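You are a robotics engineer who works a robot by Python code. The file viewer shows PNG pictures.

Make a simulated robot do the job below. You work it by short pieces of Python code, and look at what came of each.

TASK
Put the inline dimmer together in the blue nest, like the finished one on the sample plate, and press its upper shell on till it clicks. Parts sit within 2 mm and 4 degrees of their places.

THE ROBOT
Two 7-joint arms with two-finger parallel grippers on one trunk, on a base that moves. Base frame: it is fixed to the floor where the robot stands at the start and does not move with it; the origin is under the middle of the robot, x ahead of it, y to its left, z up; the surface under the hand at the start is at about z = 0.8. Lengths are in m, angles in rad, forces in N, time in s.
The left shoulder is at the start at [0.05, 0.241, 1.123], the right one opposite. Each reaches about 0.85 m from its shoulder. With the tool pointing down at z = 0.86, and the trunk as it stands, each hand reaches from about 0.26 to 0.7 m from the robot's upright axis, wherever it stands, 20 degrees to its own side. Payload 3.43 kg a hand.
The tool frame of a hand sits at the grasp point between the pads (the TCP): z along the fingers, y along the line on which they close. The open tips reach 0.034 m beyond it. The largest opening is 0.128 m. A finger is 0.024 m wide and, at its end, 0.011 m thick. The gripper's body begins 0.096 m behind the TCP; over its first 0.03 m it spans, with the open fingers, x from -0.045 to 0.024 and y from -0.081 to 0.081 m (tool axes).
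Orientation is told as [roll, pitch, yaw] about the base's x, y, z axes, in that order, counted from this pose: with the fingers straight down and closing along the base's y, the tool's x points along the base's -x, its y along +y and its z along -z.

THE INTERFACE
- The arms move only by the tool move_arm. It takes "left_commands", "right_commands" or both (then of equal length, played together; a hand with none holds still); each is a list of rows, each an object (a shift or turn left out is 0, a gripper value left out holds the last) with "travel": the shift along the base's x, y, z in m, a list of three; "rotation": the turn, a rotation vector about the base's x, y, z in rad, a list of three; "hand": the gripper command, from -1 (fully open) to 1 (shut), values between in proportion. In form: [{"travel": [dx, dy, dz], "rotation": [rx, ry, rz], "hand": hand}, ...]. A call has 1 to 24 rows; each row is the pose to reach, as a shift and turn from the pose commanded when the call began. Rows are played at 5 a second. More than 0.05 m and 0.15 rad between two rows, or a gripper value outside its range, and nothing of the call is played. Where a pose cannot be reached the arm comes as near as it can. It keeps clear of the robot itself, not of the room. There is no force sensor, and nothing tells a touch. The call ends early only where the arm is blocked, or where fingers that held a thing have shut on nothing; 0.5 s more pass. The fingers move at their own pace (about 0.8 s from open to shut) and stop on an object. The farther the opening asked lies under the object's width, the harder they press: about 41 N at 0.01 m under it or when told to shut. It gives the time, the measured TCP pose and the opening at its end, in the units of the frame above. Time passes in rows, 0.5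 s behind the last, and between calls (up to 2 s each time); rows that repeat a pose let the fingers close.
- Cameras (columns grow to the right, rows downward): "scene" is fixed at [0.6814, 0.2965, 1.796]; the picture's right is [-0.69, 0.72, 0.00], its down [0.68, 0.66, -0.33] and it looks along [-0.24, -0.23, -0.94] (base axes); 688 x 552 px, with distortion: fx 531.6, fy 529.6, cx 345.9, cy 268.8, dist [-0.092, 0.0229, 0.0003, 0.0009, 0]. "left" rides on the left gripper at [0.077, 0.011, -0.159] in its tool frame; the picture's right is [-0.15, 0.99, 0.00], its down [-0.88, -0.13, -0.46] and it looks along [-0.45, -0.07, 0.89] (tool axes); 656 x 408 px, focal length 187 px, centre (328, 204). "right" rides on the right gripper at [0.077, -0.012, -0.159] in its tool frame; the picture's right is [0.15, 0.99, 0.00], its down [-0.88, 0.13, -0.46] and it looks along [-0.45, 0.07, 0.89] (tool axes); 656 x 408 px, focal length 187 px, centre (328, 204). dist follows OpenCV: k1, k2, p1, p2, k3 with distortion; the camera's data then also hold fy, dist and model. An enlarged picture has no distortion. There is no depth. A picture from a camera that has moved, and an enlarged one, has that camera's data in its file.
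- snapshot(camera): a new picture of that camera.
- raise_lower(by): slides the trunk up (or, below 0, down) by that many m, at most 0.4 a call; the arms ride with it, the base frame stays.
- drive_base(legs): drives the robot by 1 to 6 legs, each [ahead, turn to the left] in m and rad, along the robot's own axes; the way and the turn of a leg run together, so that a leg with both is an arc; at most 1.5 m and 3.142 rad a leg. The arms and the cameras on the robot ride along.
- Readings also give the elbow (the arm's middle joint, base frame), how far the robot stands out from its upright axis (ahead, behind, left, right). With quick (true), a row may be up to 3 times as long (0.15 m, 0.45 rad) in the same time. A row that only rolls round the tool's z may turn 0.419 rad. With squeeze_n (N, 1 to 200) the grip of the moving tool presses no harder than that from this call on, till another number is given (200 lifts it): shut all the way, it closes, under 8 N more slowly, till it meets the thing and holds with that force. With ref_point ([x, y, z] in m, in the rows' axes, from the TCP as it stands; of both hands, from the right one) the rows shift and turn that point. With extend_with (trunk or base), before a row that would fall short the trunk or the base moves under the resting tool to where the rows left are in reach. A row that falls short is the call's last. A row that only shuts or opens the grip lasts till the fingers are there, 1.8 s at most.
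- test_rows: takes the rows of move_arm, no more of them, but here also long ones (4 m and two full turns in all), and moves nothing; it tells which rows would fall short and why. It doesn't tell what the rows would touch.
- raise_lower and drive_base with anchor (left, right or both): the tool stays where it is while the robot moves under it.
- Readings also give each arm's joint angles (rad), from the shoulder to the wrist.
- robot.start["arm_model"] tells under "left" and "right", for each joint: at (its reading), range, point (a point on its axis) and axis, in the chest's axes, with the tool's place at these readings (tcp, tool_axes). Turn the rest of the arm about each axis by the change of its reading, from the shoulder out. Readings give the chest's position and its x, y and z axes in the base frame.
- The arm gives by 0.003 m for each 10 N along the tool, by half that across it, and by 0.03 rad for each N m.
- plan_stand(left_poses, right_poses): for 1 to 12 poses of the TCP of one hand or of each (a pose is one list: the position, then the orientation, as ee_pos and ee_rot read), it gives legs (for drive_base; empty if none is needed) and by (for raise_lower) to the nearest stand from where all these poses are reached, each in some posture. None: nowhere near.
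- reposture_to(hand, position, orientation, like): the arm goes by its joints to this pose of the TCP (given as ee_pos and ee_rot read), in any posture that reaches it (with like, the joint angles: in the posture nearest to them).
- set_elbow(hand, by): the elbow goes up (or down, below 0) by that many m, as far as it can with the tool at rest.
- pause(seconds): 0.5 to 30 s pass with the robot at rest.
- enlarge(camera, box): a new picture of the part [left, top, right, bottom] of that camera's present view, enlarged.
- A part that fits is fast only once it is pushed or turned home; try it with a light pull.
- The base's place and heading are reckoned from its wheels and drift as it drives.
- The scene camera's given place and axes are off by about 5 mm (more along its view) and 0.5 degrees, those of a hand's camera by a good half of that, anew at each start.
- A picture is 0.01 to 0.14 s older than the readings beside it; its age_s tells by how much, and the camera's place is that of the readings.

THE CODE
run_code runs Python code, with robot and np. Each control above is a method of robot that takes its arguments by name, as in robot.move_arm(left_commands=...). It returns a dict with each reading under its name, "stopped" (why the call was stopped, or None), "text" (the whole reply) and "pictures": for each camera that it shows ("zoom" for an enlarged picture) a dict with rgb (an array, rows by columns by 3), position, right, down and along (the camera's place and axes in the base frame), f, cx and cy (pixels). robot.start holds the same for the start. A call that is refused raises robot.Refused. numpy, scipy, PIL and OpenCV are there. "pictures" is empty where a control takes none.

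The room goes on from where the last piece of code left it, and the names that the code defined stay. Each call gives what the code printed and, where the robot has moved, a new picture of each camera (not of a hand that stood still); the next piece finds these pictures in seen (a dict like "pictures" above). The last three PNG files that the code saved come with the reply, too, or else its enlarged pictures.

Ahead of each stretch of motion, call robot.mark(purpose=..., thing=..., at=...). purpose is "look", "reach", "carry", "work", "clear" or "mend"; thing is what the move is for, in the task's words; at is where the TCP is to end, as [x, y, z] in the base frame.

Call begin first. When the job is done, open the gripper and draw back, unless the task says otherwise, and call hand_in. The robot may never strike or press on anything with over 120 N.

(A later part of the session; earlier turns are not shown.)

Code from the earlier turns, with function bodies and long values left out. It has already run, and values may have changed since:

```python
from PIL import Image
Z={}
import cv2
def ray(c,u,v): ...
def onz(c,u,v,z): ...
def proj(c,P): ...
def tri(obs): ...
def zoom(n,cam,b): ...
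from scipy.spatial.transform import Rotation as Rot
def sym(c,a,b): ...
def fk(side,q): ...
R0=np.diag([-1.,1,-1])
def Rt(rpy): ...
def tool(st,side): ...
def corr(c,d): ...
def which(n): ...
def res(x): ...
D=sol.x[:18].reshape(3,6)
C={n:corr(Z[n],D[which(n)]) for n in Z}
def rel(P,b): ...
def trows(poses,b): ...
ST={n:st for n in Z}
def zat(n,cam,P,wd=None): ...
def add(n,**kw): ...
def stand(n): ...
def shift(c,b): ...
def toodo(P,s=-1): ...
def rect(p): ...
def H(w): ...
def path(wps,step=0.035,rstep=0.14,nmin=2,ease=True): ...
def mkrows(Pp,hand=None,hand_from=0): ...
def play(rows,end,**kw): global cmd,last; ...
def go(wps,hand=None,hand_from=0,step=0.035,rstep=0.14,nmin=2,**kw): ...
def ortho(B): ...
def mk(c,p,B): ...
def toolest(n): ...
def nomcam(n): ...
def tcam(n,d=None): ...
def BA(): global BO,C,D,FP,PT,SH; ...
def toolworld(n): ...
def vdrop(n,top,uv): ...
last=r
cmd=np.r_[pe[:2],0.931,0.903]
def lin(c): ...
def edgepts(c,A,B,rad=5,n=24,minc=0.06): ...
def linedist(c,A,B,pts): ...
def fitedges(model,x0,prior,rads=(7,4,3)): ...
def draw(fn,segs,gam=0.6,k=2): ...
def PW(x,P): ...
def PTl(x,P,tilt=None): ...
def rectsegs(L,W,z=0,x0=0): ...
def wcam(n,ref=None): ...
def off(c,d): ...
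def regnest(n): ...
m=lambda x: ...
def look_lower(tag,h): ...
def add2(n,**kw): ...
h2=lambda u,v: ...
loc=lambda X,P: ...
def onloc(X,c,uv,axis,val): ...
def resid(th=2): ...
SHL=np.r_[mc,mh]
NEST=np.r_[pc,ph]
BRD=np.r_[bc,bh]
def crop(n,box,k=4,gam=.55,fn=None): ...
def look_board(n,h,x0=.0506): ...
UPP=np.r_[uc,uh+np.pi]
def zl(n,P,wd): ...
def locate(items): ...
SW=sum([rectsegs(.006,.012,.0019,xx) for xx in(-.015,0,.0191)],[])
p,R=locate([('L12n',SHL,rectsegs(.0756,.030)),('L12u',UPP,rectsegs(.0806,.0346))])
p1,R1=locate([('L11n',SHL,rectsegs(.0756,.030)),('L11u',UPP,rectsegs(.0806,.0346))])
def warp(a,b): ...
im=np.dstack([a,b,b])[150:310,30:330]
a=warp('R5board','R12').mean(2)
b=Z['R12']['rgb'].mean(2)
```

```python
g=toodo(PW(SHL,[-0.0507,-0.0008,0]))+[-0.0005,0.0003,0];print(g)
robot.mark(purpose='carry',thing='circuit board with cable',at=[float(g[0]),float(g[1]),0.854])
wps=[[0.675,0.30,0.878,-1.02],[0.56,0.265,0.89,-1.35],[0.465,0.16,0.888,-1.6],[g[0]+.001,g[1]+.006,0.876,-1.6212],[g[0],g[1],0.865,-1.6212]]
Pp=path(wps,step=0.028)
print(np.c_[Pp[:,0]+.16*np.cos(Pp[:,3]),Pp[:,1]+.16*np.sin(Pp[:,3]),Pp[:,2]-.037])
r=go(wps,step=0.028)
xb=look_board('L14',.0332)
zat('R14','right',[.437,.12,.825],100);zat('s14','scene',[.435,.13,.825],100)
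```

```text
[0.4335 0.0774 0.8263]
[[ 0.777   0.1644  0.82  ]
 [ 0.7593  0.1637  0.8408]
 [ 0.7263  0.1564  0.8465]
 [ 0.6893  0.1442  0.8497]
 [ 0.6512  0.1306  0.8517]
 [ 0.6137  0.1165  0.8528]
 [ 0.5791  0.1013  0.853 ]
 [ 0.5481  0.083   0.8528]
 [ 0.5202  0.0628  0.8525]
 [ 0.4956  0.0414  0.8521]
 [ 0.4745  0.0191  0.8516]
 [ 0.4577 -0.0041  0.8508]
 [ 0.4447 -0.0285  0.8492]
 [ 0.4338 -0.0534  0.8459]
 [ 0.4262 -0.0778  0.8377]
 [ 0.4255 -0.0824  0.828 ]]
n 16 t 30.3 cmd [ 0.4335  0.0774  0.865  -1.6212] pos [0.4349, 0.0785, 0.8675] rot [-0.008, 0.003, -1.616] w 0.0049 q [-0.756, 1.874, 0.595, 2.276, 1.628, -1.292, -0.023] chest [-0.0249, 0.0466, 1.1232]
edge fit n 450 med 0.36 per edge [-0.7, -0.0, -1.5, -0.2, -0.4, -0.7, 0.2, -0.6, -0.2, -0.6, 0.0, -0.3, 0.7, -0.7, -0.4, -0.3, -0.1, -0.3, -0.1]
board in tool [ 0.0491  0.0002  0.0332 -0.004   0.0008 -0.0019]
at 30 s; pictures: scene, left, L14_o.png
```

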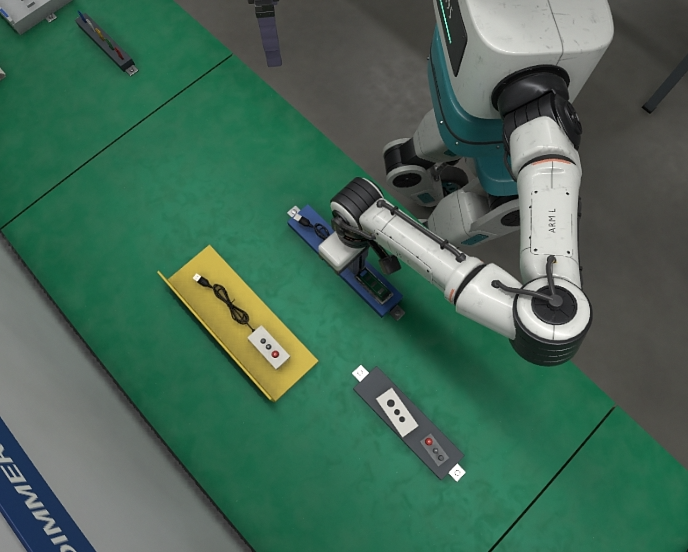

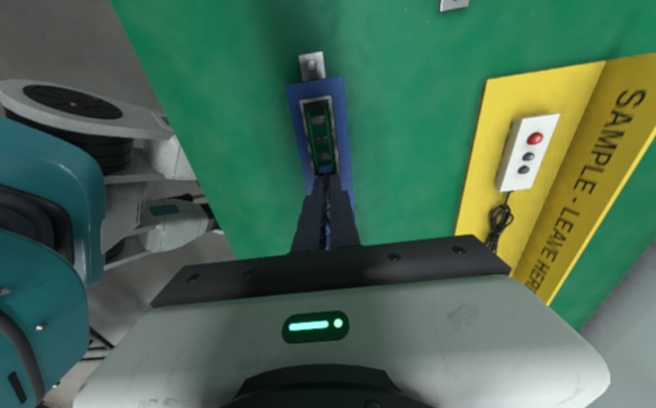

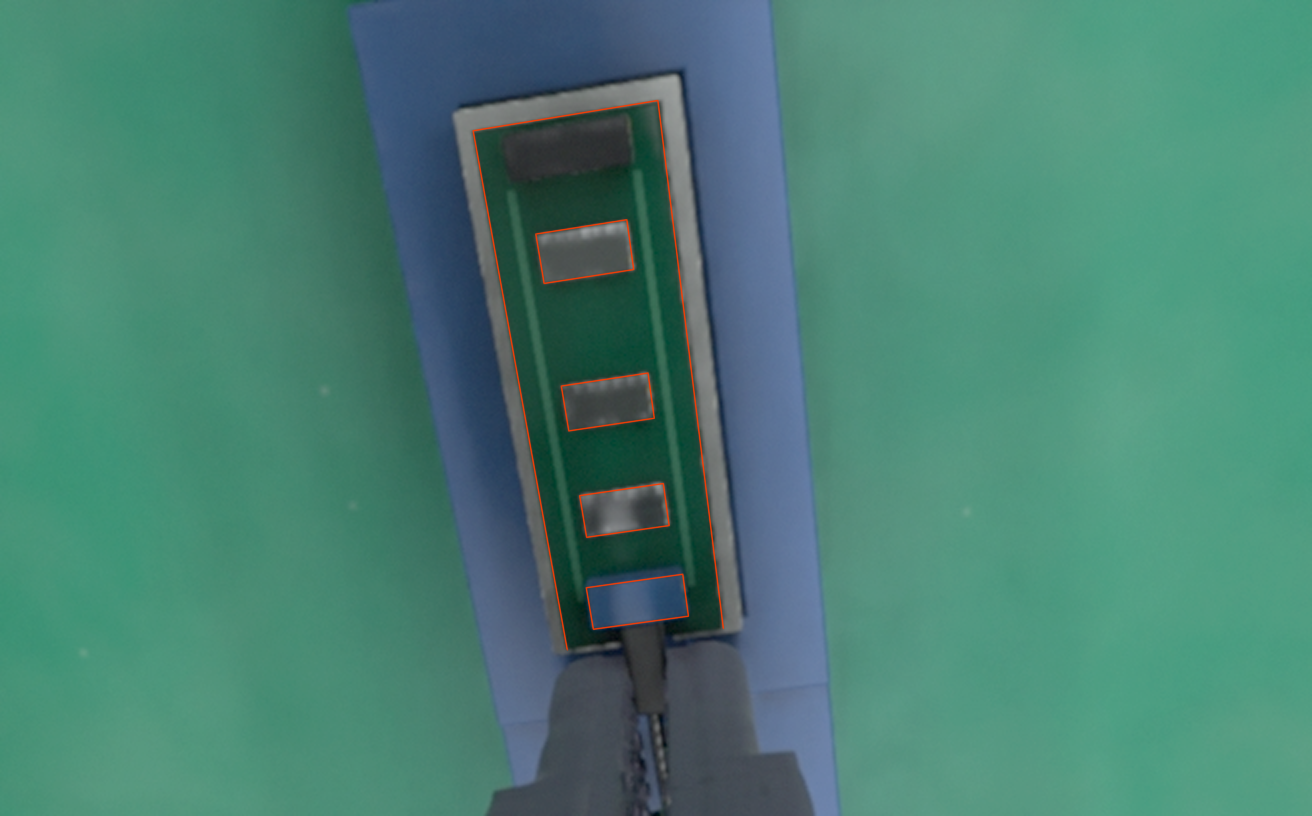

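```python
cc=corr(Z['cable'],D[0]);tips=[loc(BRD,onz(cc,u,v,.808)) for u,v in[(54,213),(54,245)]];print(tips)
sgn=onz(corr(Z['plate'],D[0]),440,441,.86);print('sign corner',toodo(sgn))
for t in tips:
    Q=np.array([q[:3]+Rot.from_euler('z',q[3]+np.pi).apply(t+[.0507,0,-.033]) for q in Pp]);Qf=np.array([np.interp(np.linspace(0,15,400),np.arange(16),Q[:,i]) for i in range(3)]).T
    print('closest',np.linalg.norm(Qf[:,:2]-toodo(sgn)[:2],axis=1).min(),Q[2:4])
zoom('plate2','scene',[150,235,330,440]);a=Z['plate']['rgb'].mean(2);b=Z['plate2']['rgb'].mean(2);print('plate shift',cv2.phaseCorrelate(a[20:400,120:560],b[20:400,120:560]))
ST['L14c']=last;zoom('L14c','left',[296,155,360,195]);crop('L14c',(0,0,656,408),2,.45)
zat('R14','right',[.437,.105,.83],110);crop('R14',(0,0,656,408),2,.5);crop('s14',(0,0,688,548),1.6,.5)
```

```text
[array([-0.207 , -0.0071,  0.0044]), array([-0.2039, -0.0193,  0.0044])]
sign corner [0.7139 0.153  0.86  ]
closest 0.0041432638715665415 [[0.7307 0.1631 0.8548]
 [0.6942 0.1505 0.8581]]
closest 0.008504834758120519 [[0.7399 0.1717 0.8548]
 [0.704  0.1584 0.8581]]
plate shift ((-0.010529079988145895, 0.010589149507012507), 0.9535246960776963)
at 30 s; pictures: L14c_c.png, R14_c.png, s14_c.png
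```

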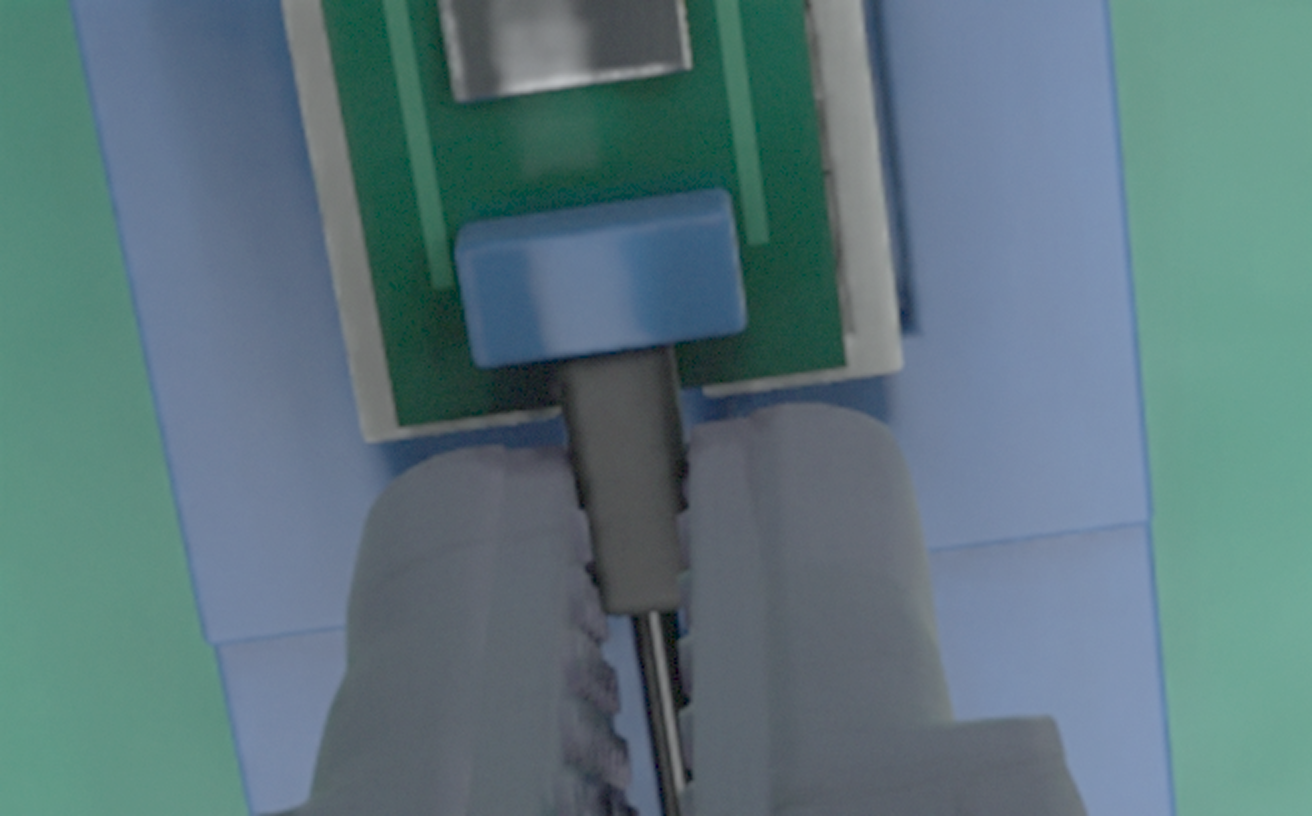

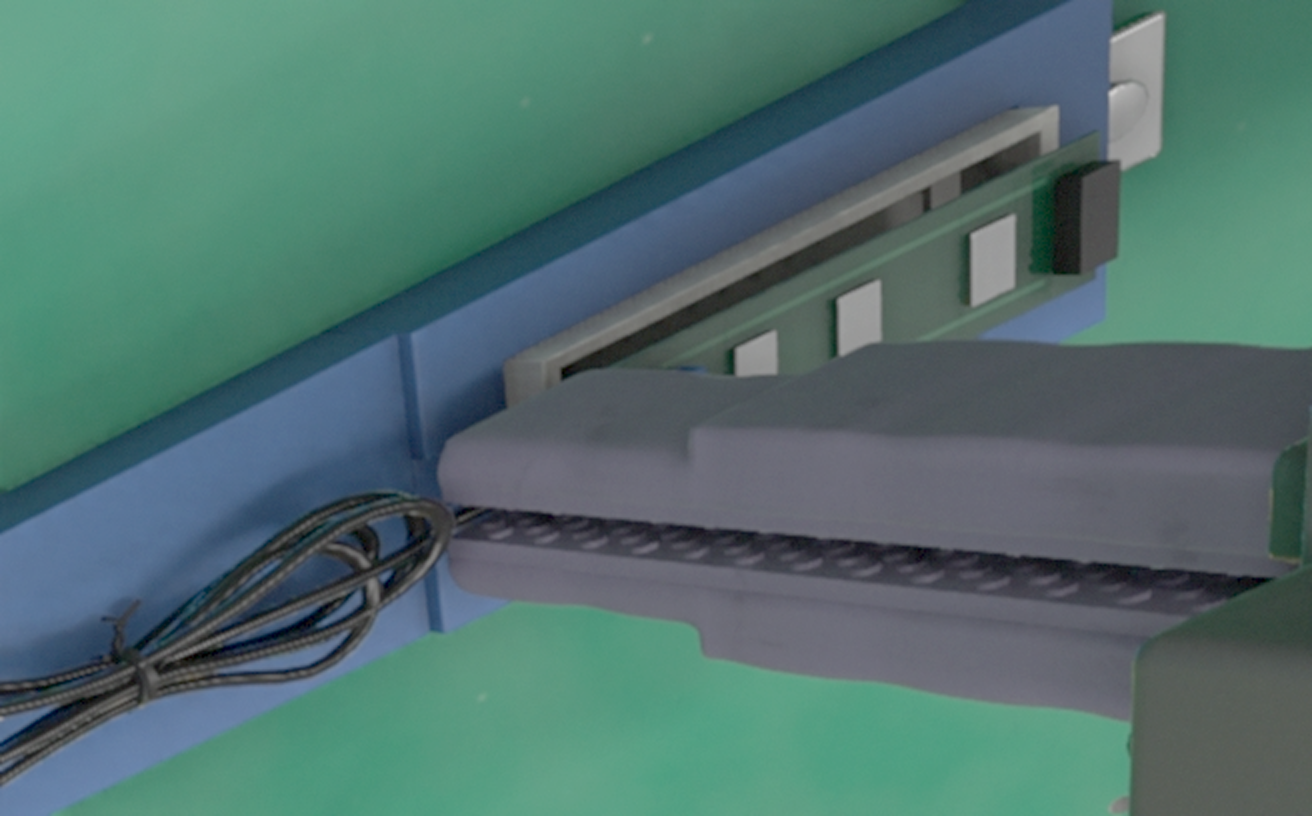

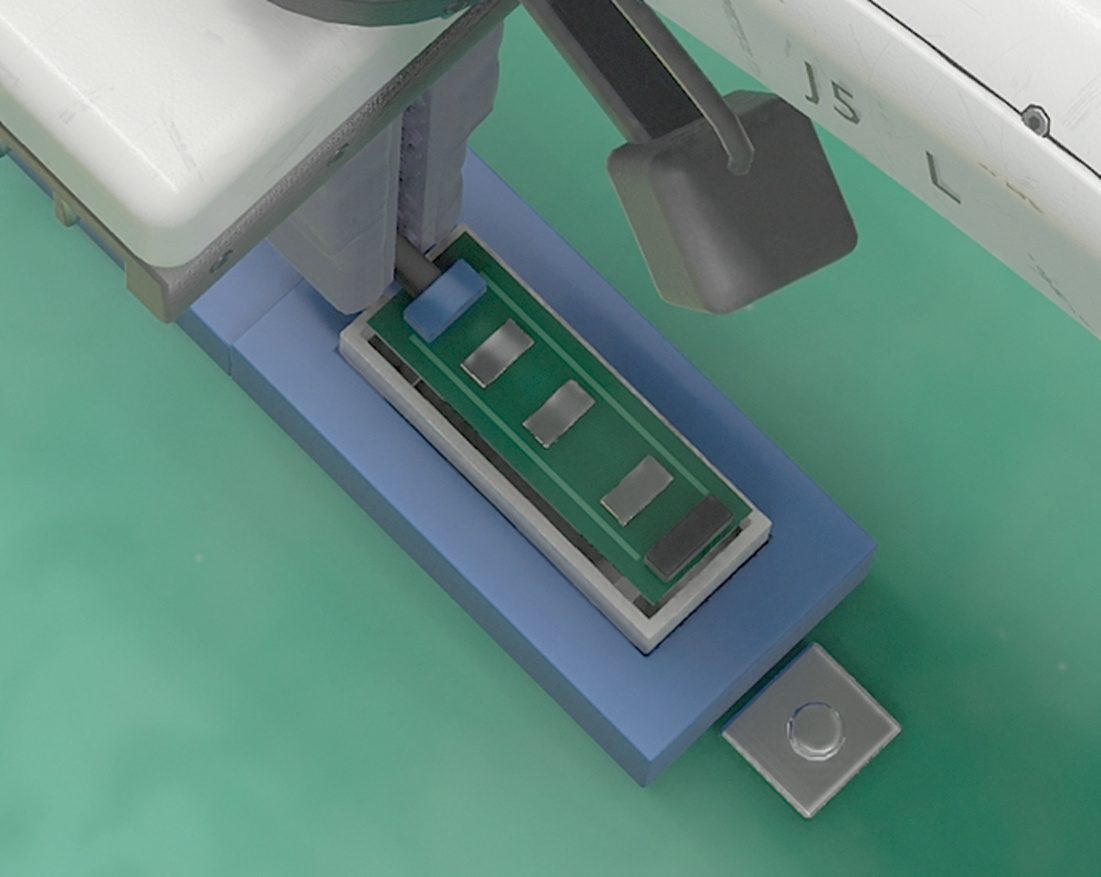

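```python
def PW6(x,P): return np.array(x[:3])+Rot.from_euler('z',x[3]).apply(Rot.from_rotvec([x[4],x[5],0]).apply(P))
def regs(n,S,X=None):
    c=wcam(n);X=NEST if X is None else X
    d=fitedges(lambda d:[(off(c,d),PW(X,A),PW(X,B)) for A,B in S],[0,0],[.008,.008],rads=(10,5,3));print(n,'px shift',d*1000);return off(c,d)
SS=[([.0517,.0277,0],[.0517,-.0277,0]),([.0517,.0277,0],[.015,.0277,0]),([.0517,-.0277,0],[.015,-.0277,0])]
SR=[([-.052,.0277,0],[-.052,.006,0]),([-.052,.0277,0],[.03,.0277,0]),([.0517,.0277,0],[.0517,.005,0])]
cs,cr=regs('s10',SS),regs('R10',SR)
m=lambda x:[(c,PW(x,A),PW(x,B)) for c in(cs,cr,C['L10nest']) for A,B in rectsegs(x[4],x[5])+rectsegs(x[6],x[7])]
x=fitedges(m,np.r_[SHL,.0756,.0298,.0707,.025],[.001,.001,.001,.01]+[.001]*4,rads=(3,2.5,2.5));print('shell',x,loc(NEST,x[:3]),x[3]-NEST[3]);SHL=x[:4]
def board_vs_shell(tag,h,tilt=0):
    cs,cr=regs('s'+tag,SS),regs('R'+tag,SR)
    t=tcam('L'+tag);lin(t)
    xs=fitedges(lambda x:[(t,PTl(x,A,x[4:6]),PTl(x,B,x[4:6])) for A,B in rectsegs(.0756,.0298)+[(loc(SHL,PW(NEST,A)),loc(SHL,PW(NEST,B))) for A,B in[([.05,.0277,0],[-.05,.0277,0]),([.05,-.0277,0],[-.05,-.0277,0])]]],[xb[0],0.0005,xb[2]+h,0,0,-tilt],[.003,.003,.001,.02,.003,.003]);print('shell in tool',xs,'board',xb)
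    S=SW[4:];x0=np.r_[PW(SHL,[xb[0]-xs[0],xs[1]-xb[1],xs[2]-xb[2]]),SHL[3]+xb[3]-xs[3],0,tilt]
    m=lambda x:[(cs,PW6(x,A),PW6(x,B)) for A,B in SW]+[(cr,PW6(x,A),PW6(x,B)) for A,B in SW[:2]+S]
    x=fitedges(m,x0,[.002,.002,.002,.01,.005,.02]);print('board in shell',loc(SHL,x[:3]),x[3]-SHL[3],x[4:],'hand cam',loc(SHL,x0[:3]),x0[3]-SHL[3])
    draw('o1.png',m(x)[12:]+[(cr,PW(SHL,A),PW(SHL,B)) for A,B in rectsegs(.0756,.0298)]+[(cr,PW6(x,A),PW6(x,B)) for A,B in rectsegs(.0699,.0238)]);return x
x=board_vs_shell('14',.007)
p,R=toolest('L14');print(p-cmd[:3],Rot.from_matrix(R@R0.T).as_euler('xyz'))
```

```text
edge fit n 72 med 0.2 per edge [0.0, 0.2, -0.2]
s10 px shift [ 0.0918 -0.9065]
edge fit n 72 med 0.06 per edge [0.1, 0.0, -0.1]
R10 px shift [0.72   0.5167]
edge fit n 543 med 0.21 per edge [0.2, -0.1, 0.1, 0.2, -0.1, -0.5, -0.3, -0.2, 0.2, 0.2, -0.3, -0.3, 0.2, 0.5, -0.1, -0.1, -0.7, -0.1, 0.1, 0.2, -0.1, -0.1, 0.4, 0.6]
shell [0.4345 0.1298 0.8263 1.5286 0.0759 0.0299 0.0711 0.0252] [-0.0006  0.0005  0.0072] 0.0018774332173832065
edge fit n 72 med 0.43 per edge [-0.0, 0.5, -0.5]
s14 px shift [ 0.3457 -0.9379]
edge fit n 66 med 0.15 per edge [0.2, -0.0, -0.3]
R14 px shift [-0.5908  1.2383]
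edge fit n 138 med 0.3 per edge [-0.3, 0.1, -0.8, 1.5, 0.0, 0.1]
shell in tool [ 0.049   0.0001  0.0408 -0.0019  0.0005 -0.0008] board [ 0.0491  0.0002  0.0332 -0.004   0.0008 -0.0019]
edge fit n 497 med 0.2 per edge [-0.3, -0.1, -0.4, 0.5, -0.1, -0.0, 0.4, 0.4, -0.2, 0.5, -0.0, -0.3, 0.1, -0.0, 0.1, -0.2, None, -0.0, 0.1, 0.0, -0.1, -0.4]
board in shell [ 0.0004 -0.0002  0.0078] -0.0014375080160962117 [ 0.0033 -0.0065] hand cam [ 0.     -0.0001  0.0076] -0.002023905729744202
[0.0014 0.0015 0.0023] [-0.0064  0.0019 -1.6163]
at 30 s; pictures: o1.png
```

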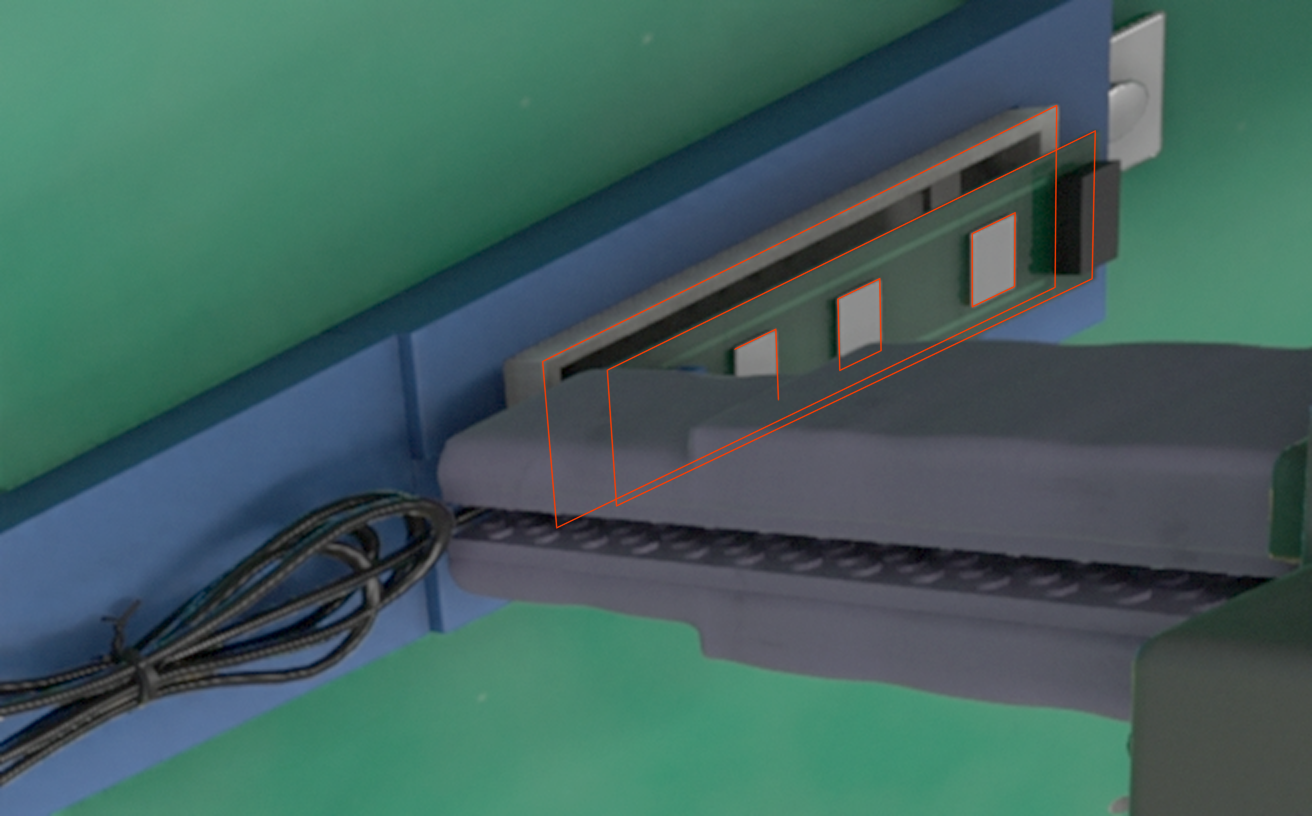

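```python
tilt=np.zeros(2)
def mkrows(Pp,hand=None,hand_from=0,new_tilt=None):
    rows=[];Rc=Rot.from_rotvec([*tilt,0])*Rot.from_euler('z',cmd[3])
    for i,q in enumerate(Pp):
        tl=tilt if new_tilt is None else tilt+(np.array(new_tilt)-tilt)*(i+1)/len(Pp)
        rv=(Rot.from_rotvec([*tl,0])*Rot.from_euler('z',q[3])*Rc.inv()).as_rotvec()
        row={'travel':[float(x) for x in q[:3]-cmd[:3]],'rotation':[float(x) for x in rv]}
        if hand is not None and i>=hand_from:row['hand']=hand
        rows.append(row)
    return rows
def go(wps,hand=None,hand_from=0,step=0.035,rstep=0.14,nmin=2,new_tilt=None,**kw):
    global tilt
    Pp=path(wps,step,rstep,nmin);rows=mkrows(Pp,hand,hand_from,new_tilt);assert len(rows)<=24,len(rows)
    t=robot.test_rows(left_commands=rows)['text'];assert 'every row is in reach' in t,t
    r=play(rows,Pp[-1],**kw)
    if new_tilt is not None:tilt=np.array(new_tilt,float)
    return r
r=go([cmd+[0,0.0012,-0.0035,0.002]],step=0.003,new_tilt=[-0.02,0.001])
def views(tag):
    zat('R'+tag,'right',[.437,.112,.828],110);zat('s'+tag,'scene',[.435,.13,.825],100)
xb=look_board('L15',.0332,.0491);views('15');x=board_vs_shell('15',.0027,.012)
```

```text
n 2 t 31.0 cmd [ 0.4335  0.0786  0.8615 -1.6192] pos [0.435, 0.0777, 0.8635] rot [-0.001, -0.016, -1.619] w 0.0049 q [-0.759, 1.855, 0.585, 2.283, 1.604, -1.276, -0.024] chest [-0.0248, 0.0468, 1.1232]
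edge fit n 434 med 0.39 per edge [-1.8, -1.8, -0.8, -0.5, -0.4, -0.7, 0.1, -0.7, -0.1, -0.4, 0.1, -0.4, 1.0, -0.3, -0.6, -0.3, -0.1, -0.3, -0.1]
board in tool [ 0.0491  0.0002  0.0329 -0.0052  0.0001 -0.0044]
edge fit n 72 med 0.44 per edge [-0.0, 0.6, -0.4]
s15 px shift [ 0.3414 -0.9577]
edge fit n 69 med 0.13 per edge [0.2, -0.0, -0.2]
R15 px shift [-1.1564  1.0413]
edge fit n 139 med 0.29 per edge [-0.3, -0.0, -0.8, -0.1, -0.2, 0.3]
shell in tool [ 0.0494 -0.0002  0.0351 -0.001   0.0006 -0.012 ] board [ 0.0491  0.0002  0.0329 -0.0052  0.0001 -0.0044]
edge fit n 498 med 0.19 per edge [0.0, -0.0, -0.0, 0.5, -0.2, -0.2, -0.1, 0.4, -0.0, 0.4, 1.0, -0.3, -0.1, -0.1, 0.2, -0.1, -1.1, 0.1, 0.3, 0.1, -0.1, -0.5]
board in shell [-0.0001 -0.0003  0.0025] -0.0016043306676538638 [0.0017 0.0088] hand cam [-0.0003 -0.0004  0.0022] -0.004192848891558354
at 31 s; pictures: scene, left, L15_o.png, o1.png
```

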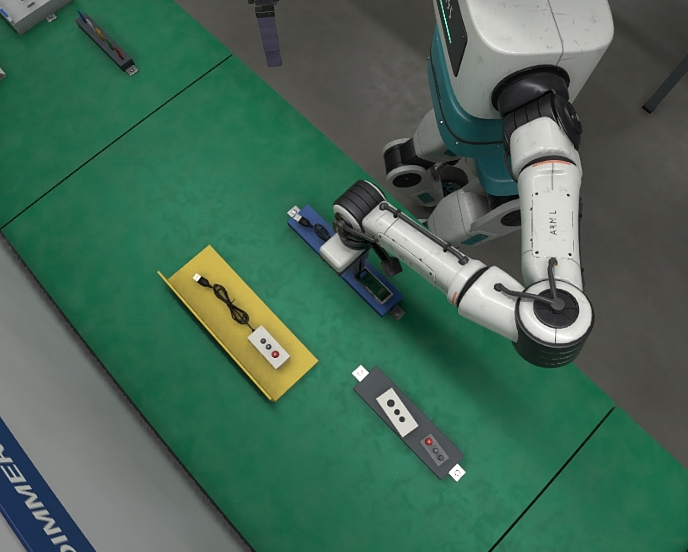

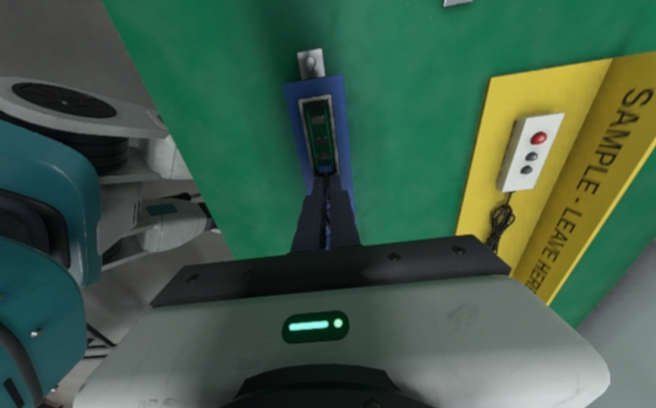

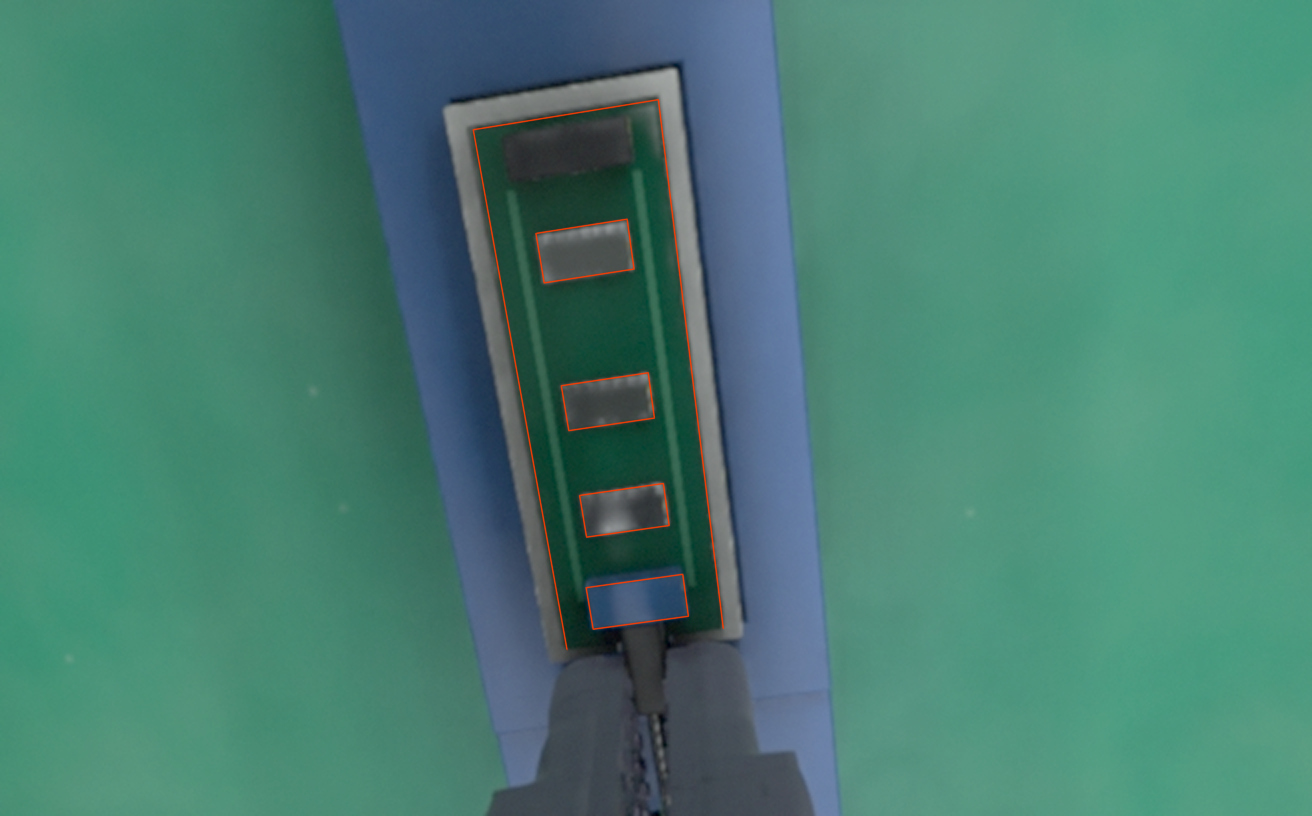

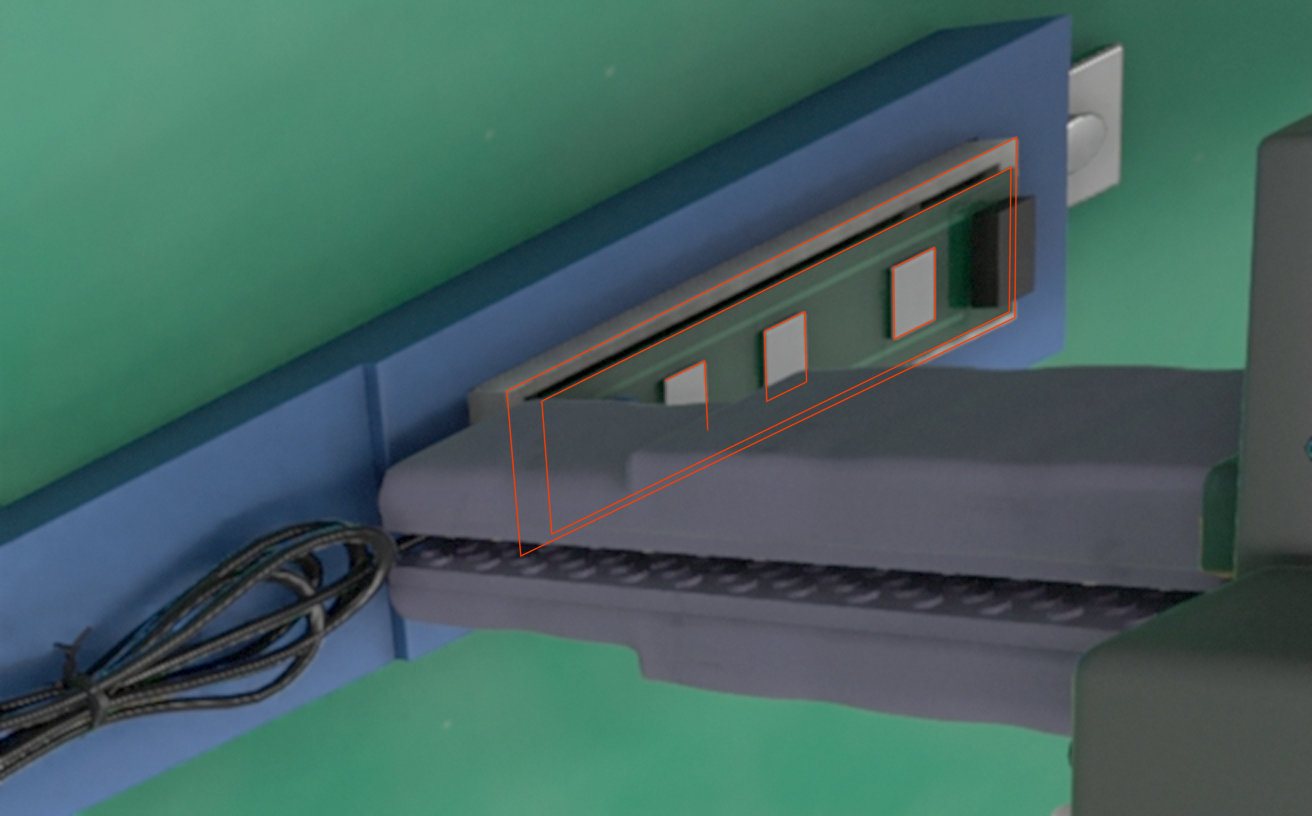

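```python
r=go([cmd+[-0.0002,0.0,-0.0038,0.002]],step=0.002)
xb=look_board('L16',.0332,.0491);views('16');x=board_vs_shell('16',.0,.012)
```

```text
n 2 t 31.6 cmd [ 0.4333  0.0786  0.8577 -1.6172] pos [0.4343, 0.0775, 0.8602] rot [0.001, -0.013, -1.619] w 0.0049 q [-0.77, 1.866, 0.583, 2.283, 1.597, -1.264, -0.016] chest [-0.0251, 0.0467, 1.1233]
edge fit n 420 med 0.37 per edge [-0.8, None, -1.6, -0.7, -0.6, -0.6, 0.3, -0.5, -0.3, -0.5, 0.0, -0.2, 0.7, -0.3, -0.3, -0.4, -0.1, -0.2, -0.2]
board in tool [ 0.0491  0.0001  0.0332 -0.0024  0.0003 -0.0016]
edge fit n 72 med 0.47 per edge [-0.0, 0.6, -0.5]
s16 px shift [ 0.3678 -0.9557]
edge fit n 67 med 0.13 per edge [0.2, -0.0, -0.2]
R16 px shift [-0.9429  1.2575]
edge fit n 130 med 0.4 per edge [-1.3, -0.1, -1.1, -0.6, -0.2, 0.3]
shell in tool [ 0.0501 -0.      0.0327 -0.0012  0.0004 -0.0117] board [ 0.0491  0.0001  0.0332 -0.0024  0.0003 -0.0016]
edge fit n 493 med 0.18 per edge [-0.2, -0.1, -0.0, 0.4, -0.1, -0.1, -0.2, 0.3, -0.5, 0.4, -1.0, -0.3, 0.1, -0.1, 0.1, -0.2, None, -0.1, -0.0, -0.1, -0.0, -0.4]
board in shell [-0.001  -0.0002  0.0002] -0.0035432877793288853 [0.0027 0.0067] hand cam [-0.0011 -0.0002 -0.0005] -0.0011807603261724253
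at 32 s; pictures: scene, L16_o.png, o1.png
```

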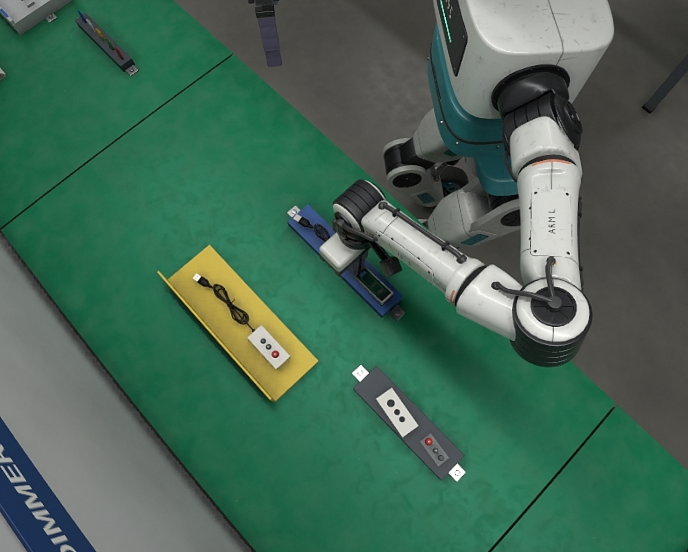

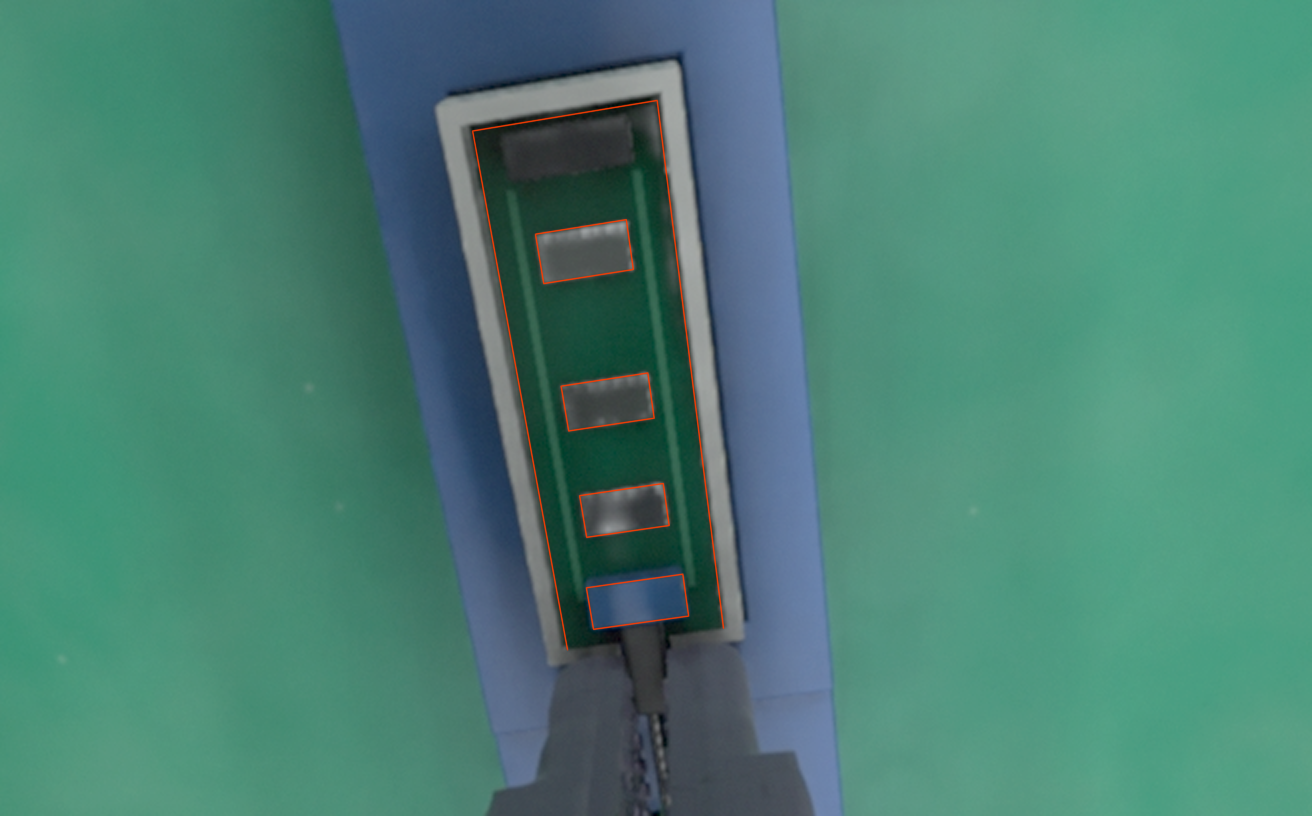

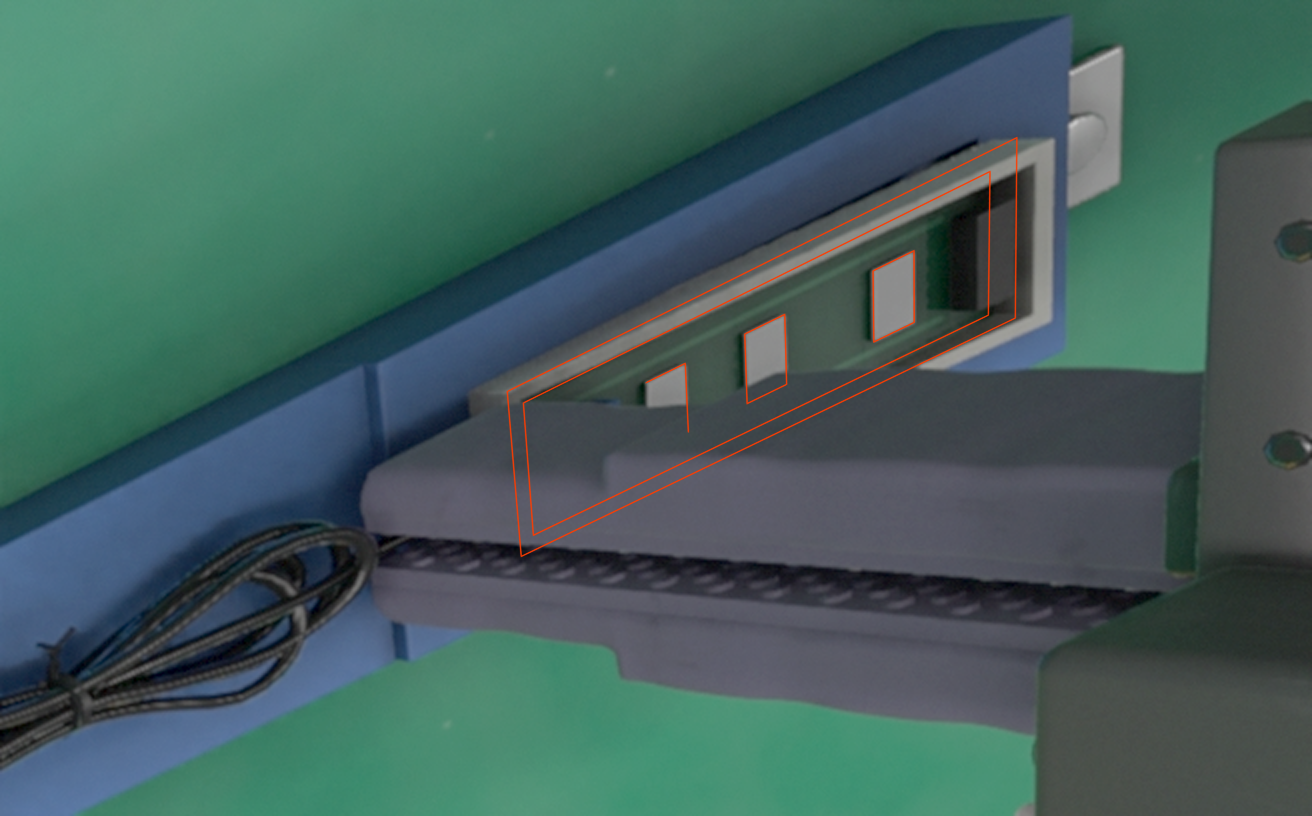

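```python
tgt=cmd+[0.0,0.0007,0.0014,0.0]
robot.mark(purpose='mend',thing='lower shell',at=[float(v) for v in tgt[:3]])
r=go([tgt],step=0.002)
xb=look_board('L17',.0332,.0491);views('17');x=board_vs_shell('17',.0007,.012)
crop('s17',(0,0,688,548),1.6,.5)
```

```text
n 2 t 32.1 cmd [ 0.4333  0.0793  0.8591 -1.6172] pos [0.4343, 0.0777, 0.8602] rot [0.0, -0.013, -1.618] w 0.0049 q [-0.766, 1.862, 0.581, 2.285, 1.597, -1.265, -0.017] chest [-0.0251, 0.0466, 1.1231]
edge fit n 417 med 0.36 per edge [-0.9, None, -1.7, -0.7, -0.6, -0.4, 0.2, -0.7, -0.2, -0.5, 0.0, -0.4, 0.7, -0.3, -0.3, -0.4, -0.1, -0.2, -0.1]
board in tool [ 0.0491  0.0001  0.0332 -0.0028  0.0002 -0.0011]
edge fit n 72 med 0.45 per edge [-0.0, 0.6, -0.5]
s17 px shift [ 0.357  -0.9452]
edge fit n 68 med 0.13 per edge [0.2, -0.0, -0.1]
R17 px shift [-0.6249  1.1966]
edge fit n 135 med 0.41 per edge [-1.3, -0.0, -1.1, -0.3, -0.1, 0.2]
shell in tool [ 0.05   -0.      0.0328 -0.0004  0.0002 -0.012 ] board [ 0.0491  0.0001  0.0332 -0.0028  0.0002 -0.0011]
edge fit n 493 med 0.2 per edge [0.1, 0.0, 0.2, 0.4, -0.2, 0.0, -0.3, 0.3, -0.3, 0.5, -1.2, -0.3, 0.0, -0.2, -0.0, -0.2, None, -0.2, -0.1, -0.1, -0.1, -0.3]
board in shell [-0.0008 -0.0001  0.0002] -0.0022224160772710277 [0.0017 0.0093] hand cam [-0.001  -0.0002 -0.0005] -0.002439810511515761
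at 32 s; pictures: scene, L17_o.png, o1.png, s17_c.png
```

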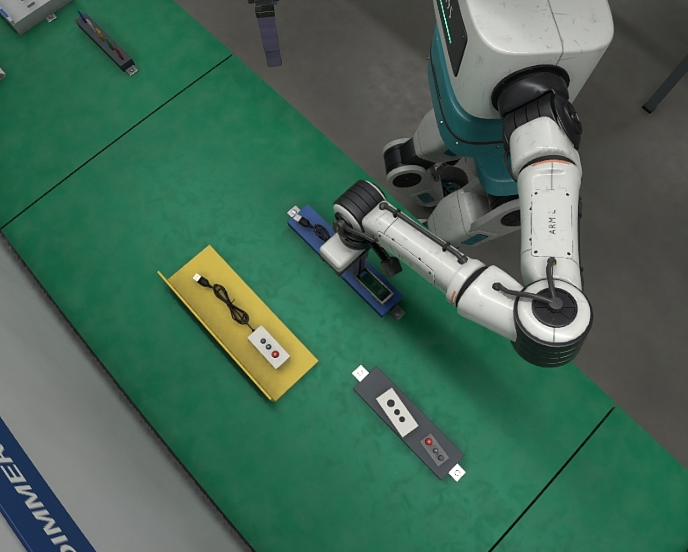

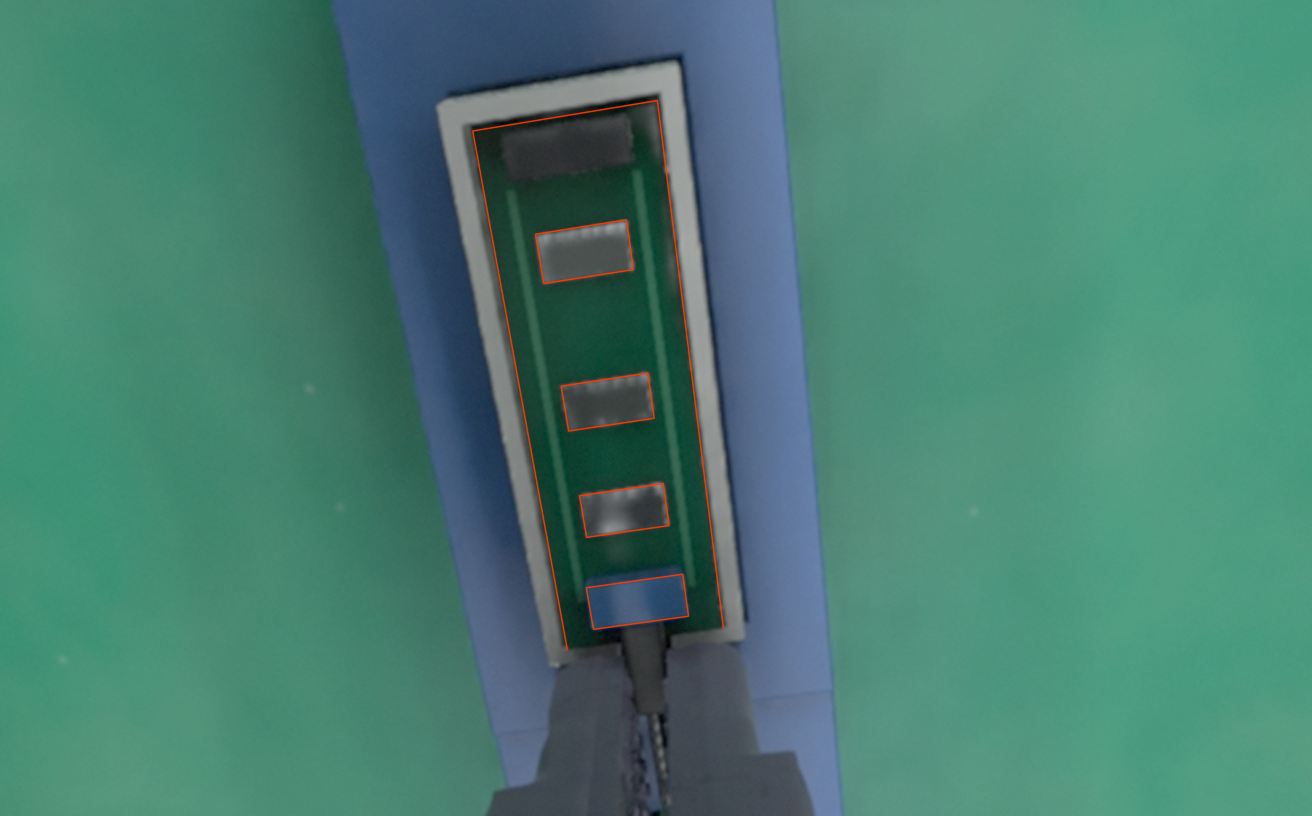

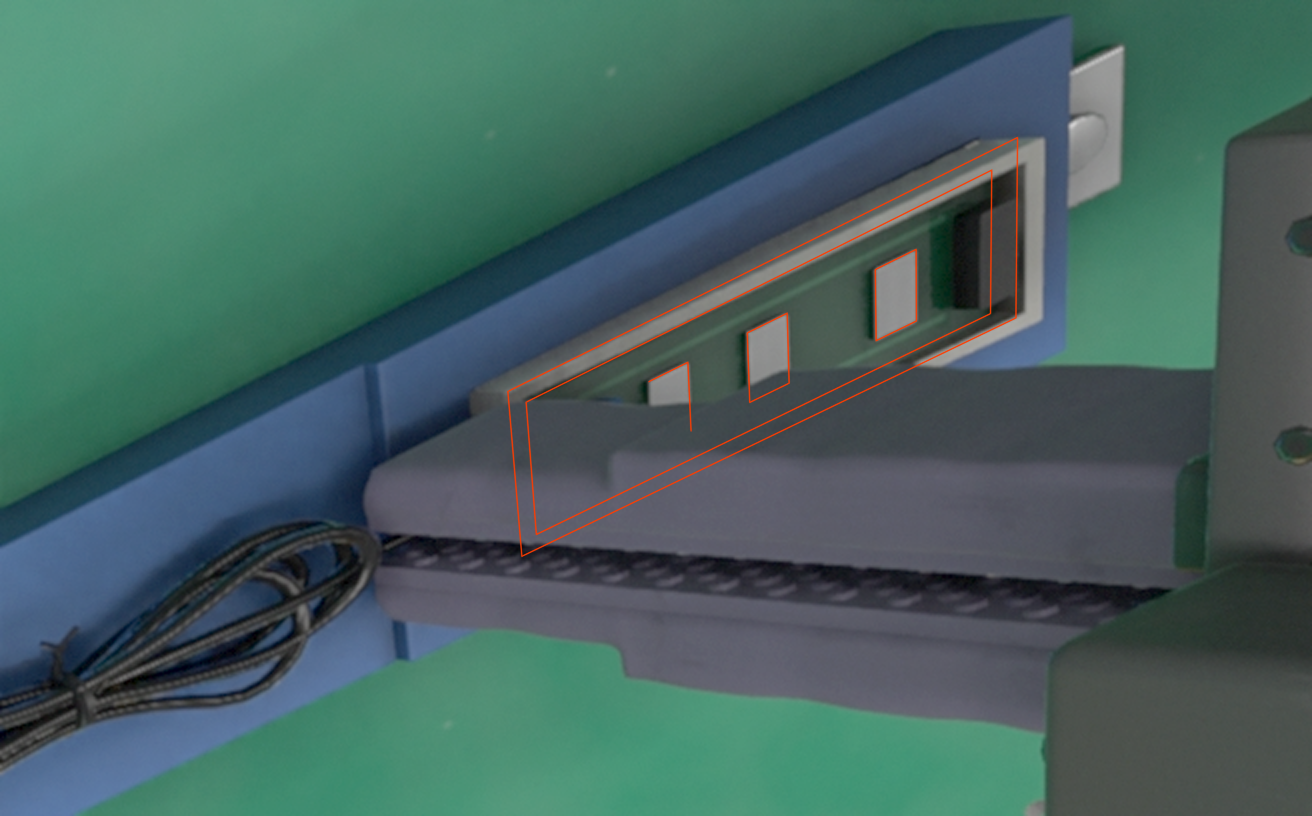

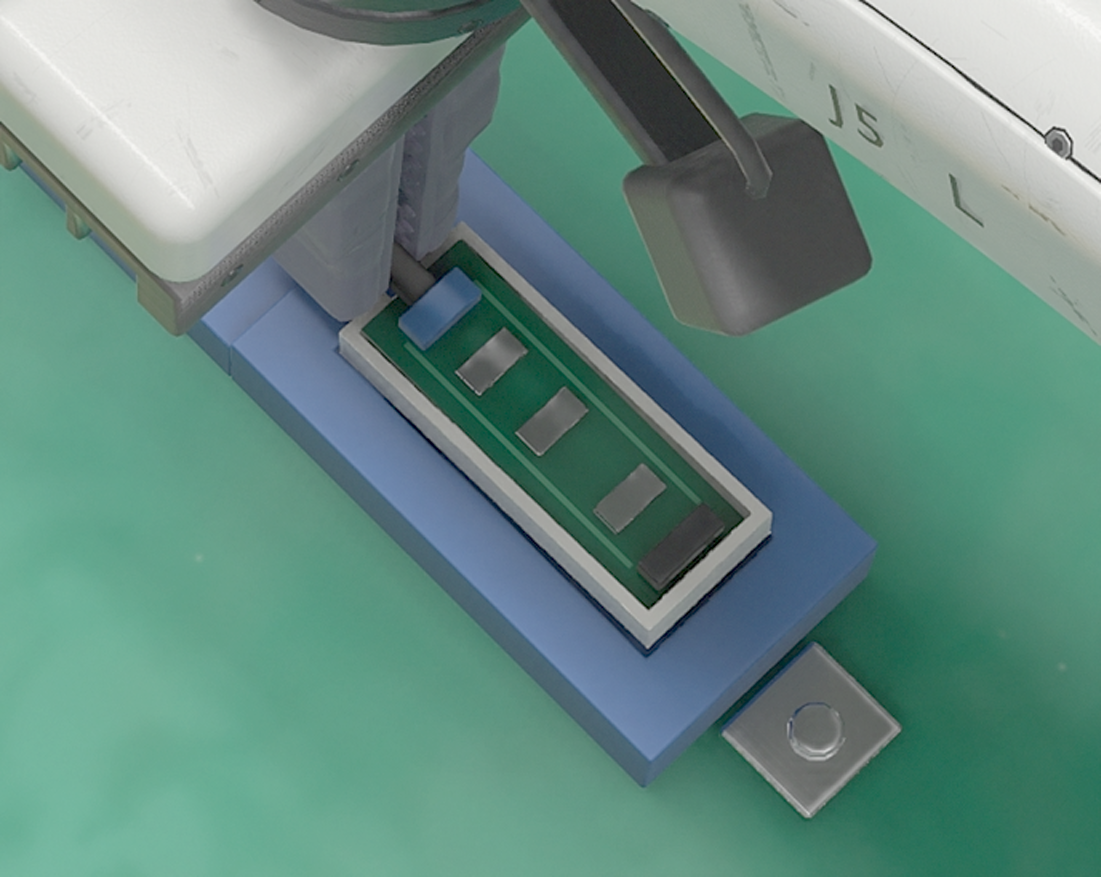

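```python
tgt=cmd+[0.0,0.0007,0.0002,0.0]
robot.mark(purpose='clear',thing='circuit board with cable',at=[float(v) for v in tgt[:3]])
rows=mkrows([tgt]);rows.append(dict(rows[-1],hand=H(0.022)))
r=play(rows,tgt)
ST['L18']=last;zoom('L18','left',[236,85,420,199]);views('18')
crop('L18',(0,0,656,408),2,.5);crop('R18',(0,0,656,408),2,.5);crop('s18',(0,0,688,548),1.6,.5)
```

```text
n 2 t 33.2 cmd [ 0.4333  0.08    0.8593 -1.6172] pos [0.4336, 0.08, 0.8615] rot [-0.001, -0.02, -1.617] w 0.0222 q [-0.759, 1.847, 0.578, 2.29, 1.592, -1.272, -0.023] chest [-0.025, 0.0466, 1.1232]
at 33 s; pictures: scene, left, L18_c.png, R18_c.png, s18_c.png
```

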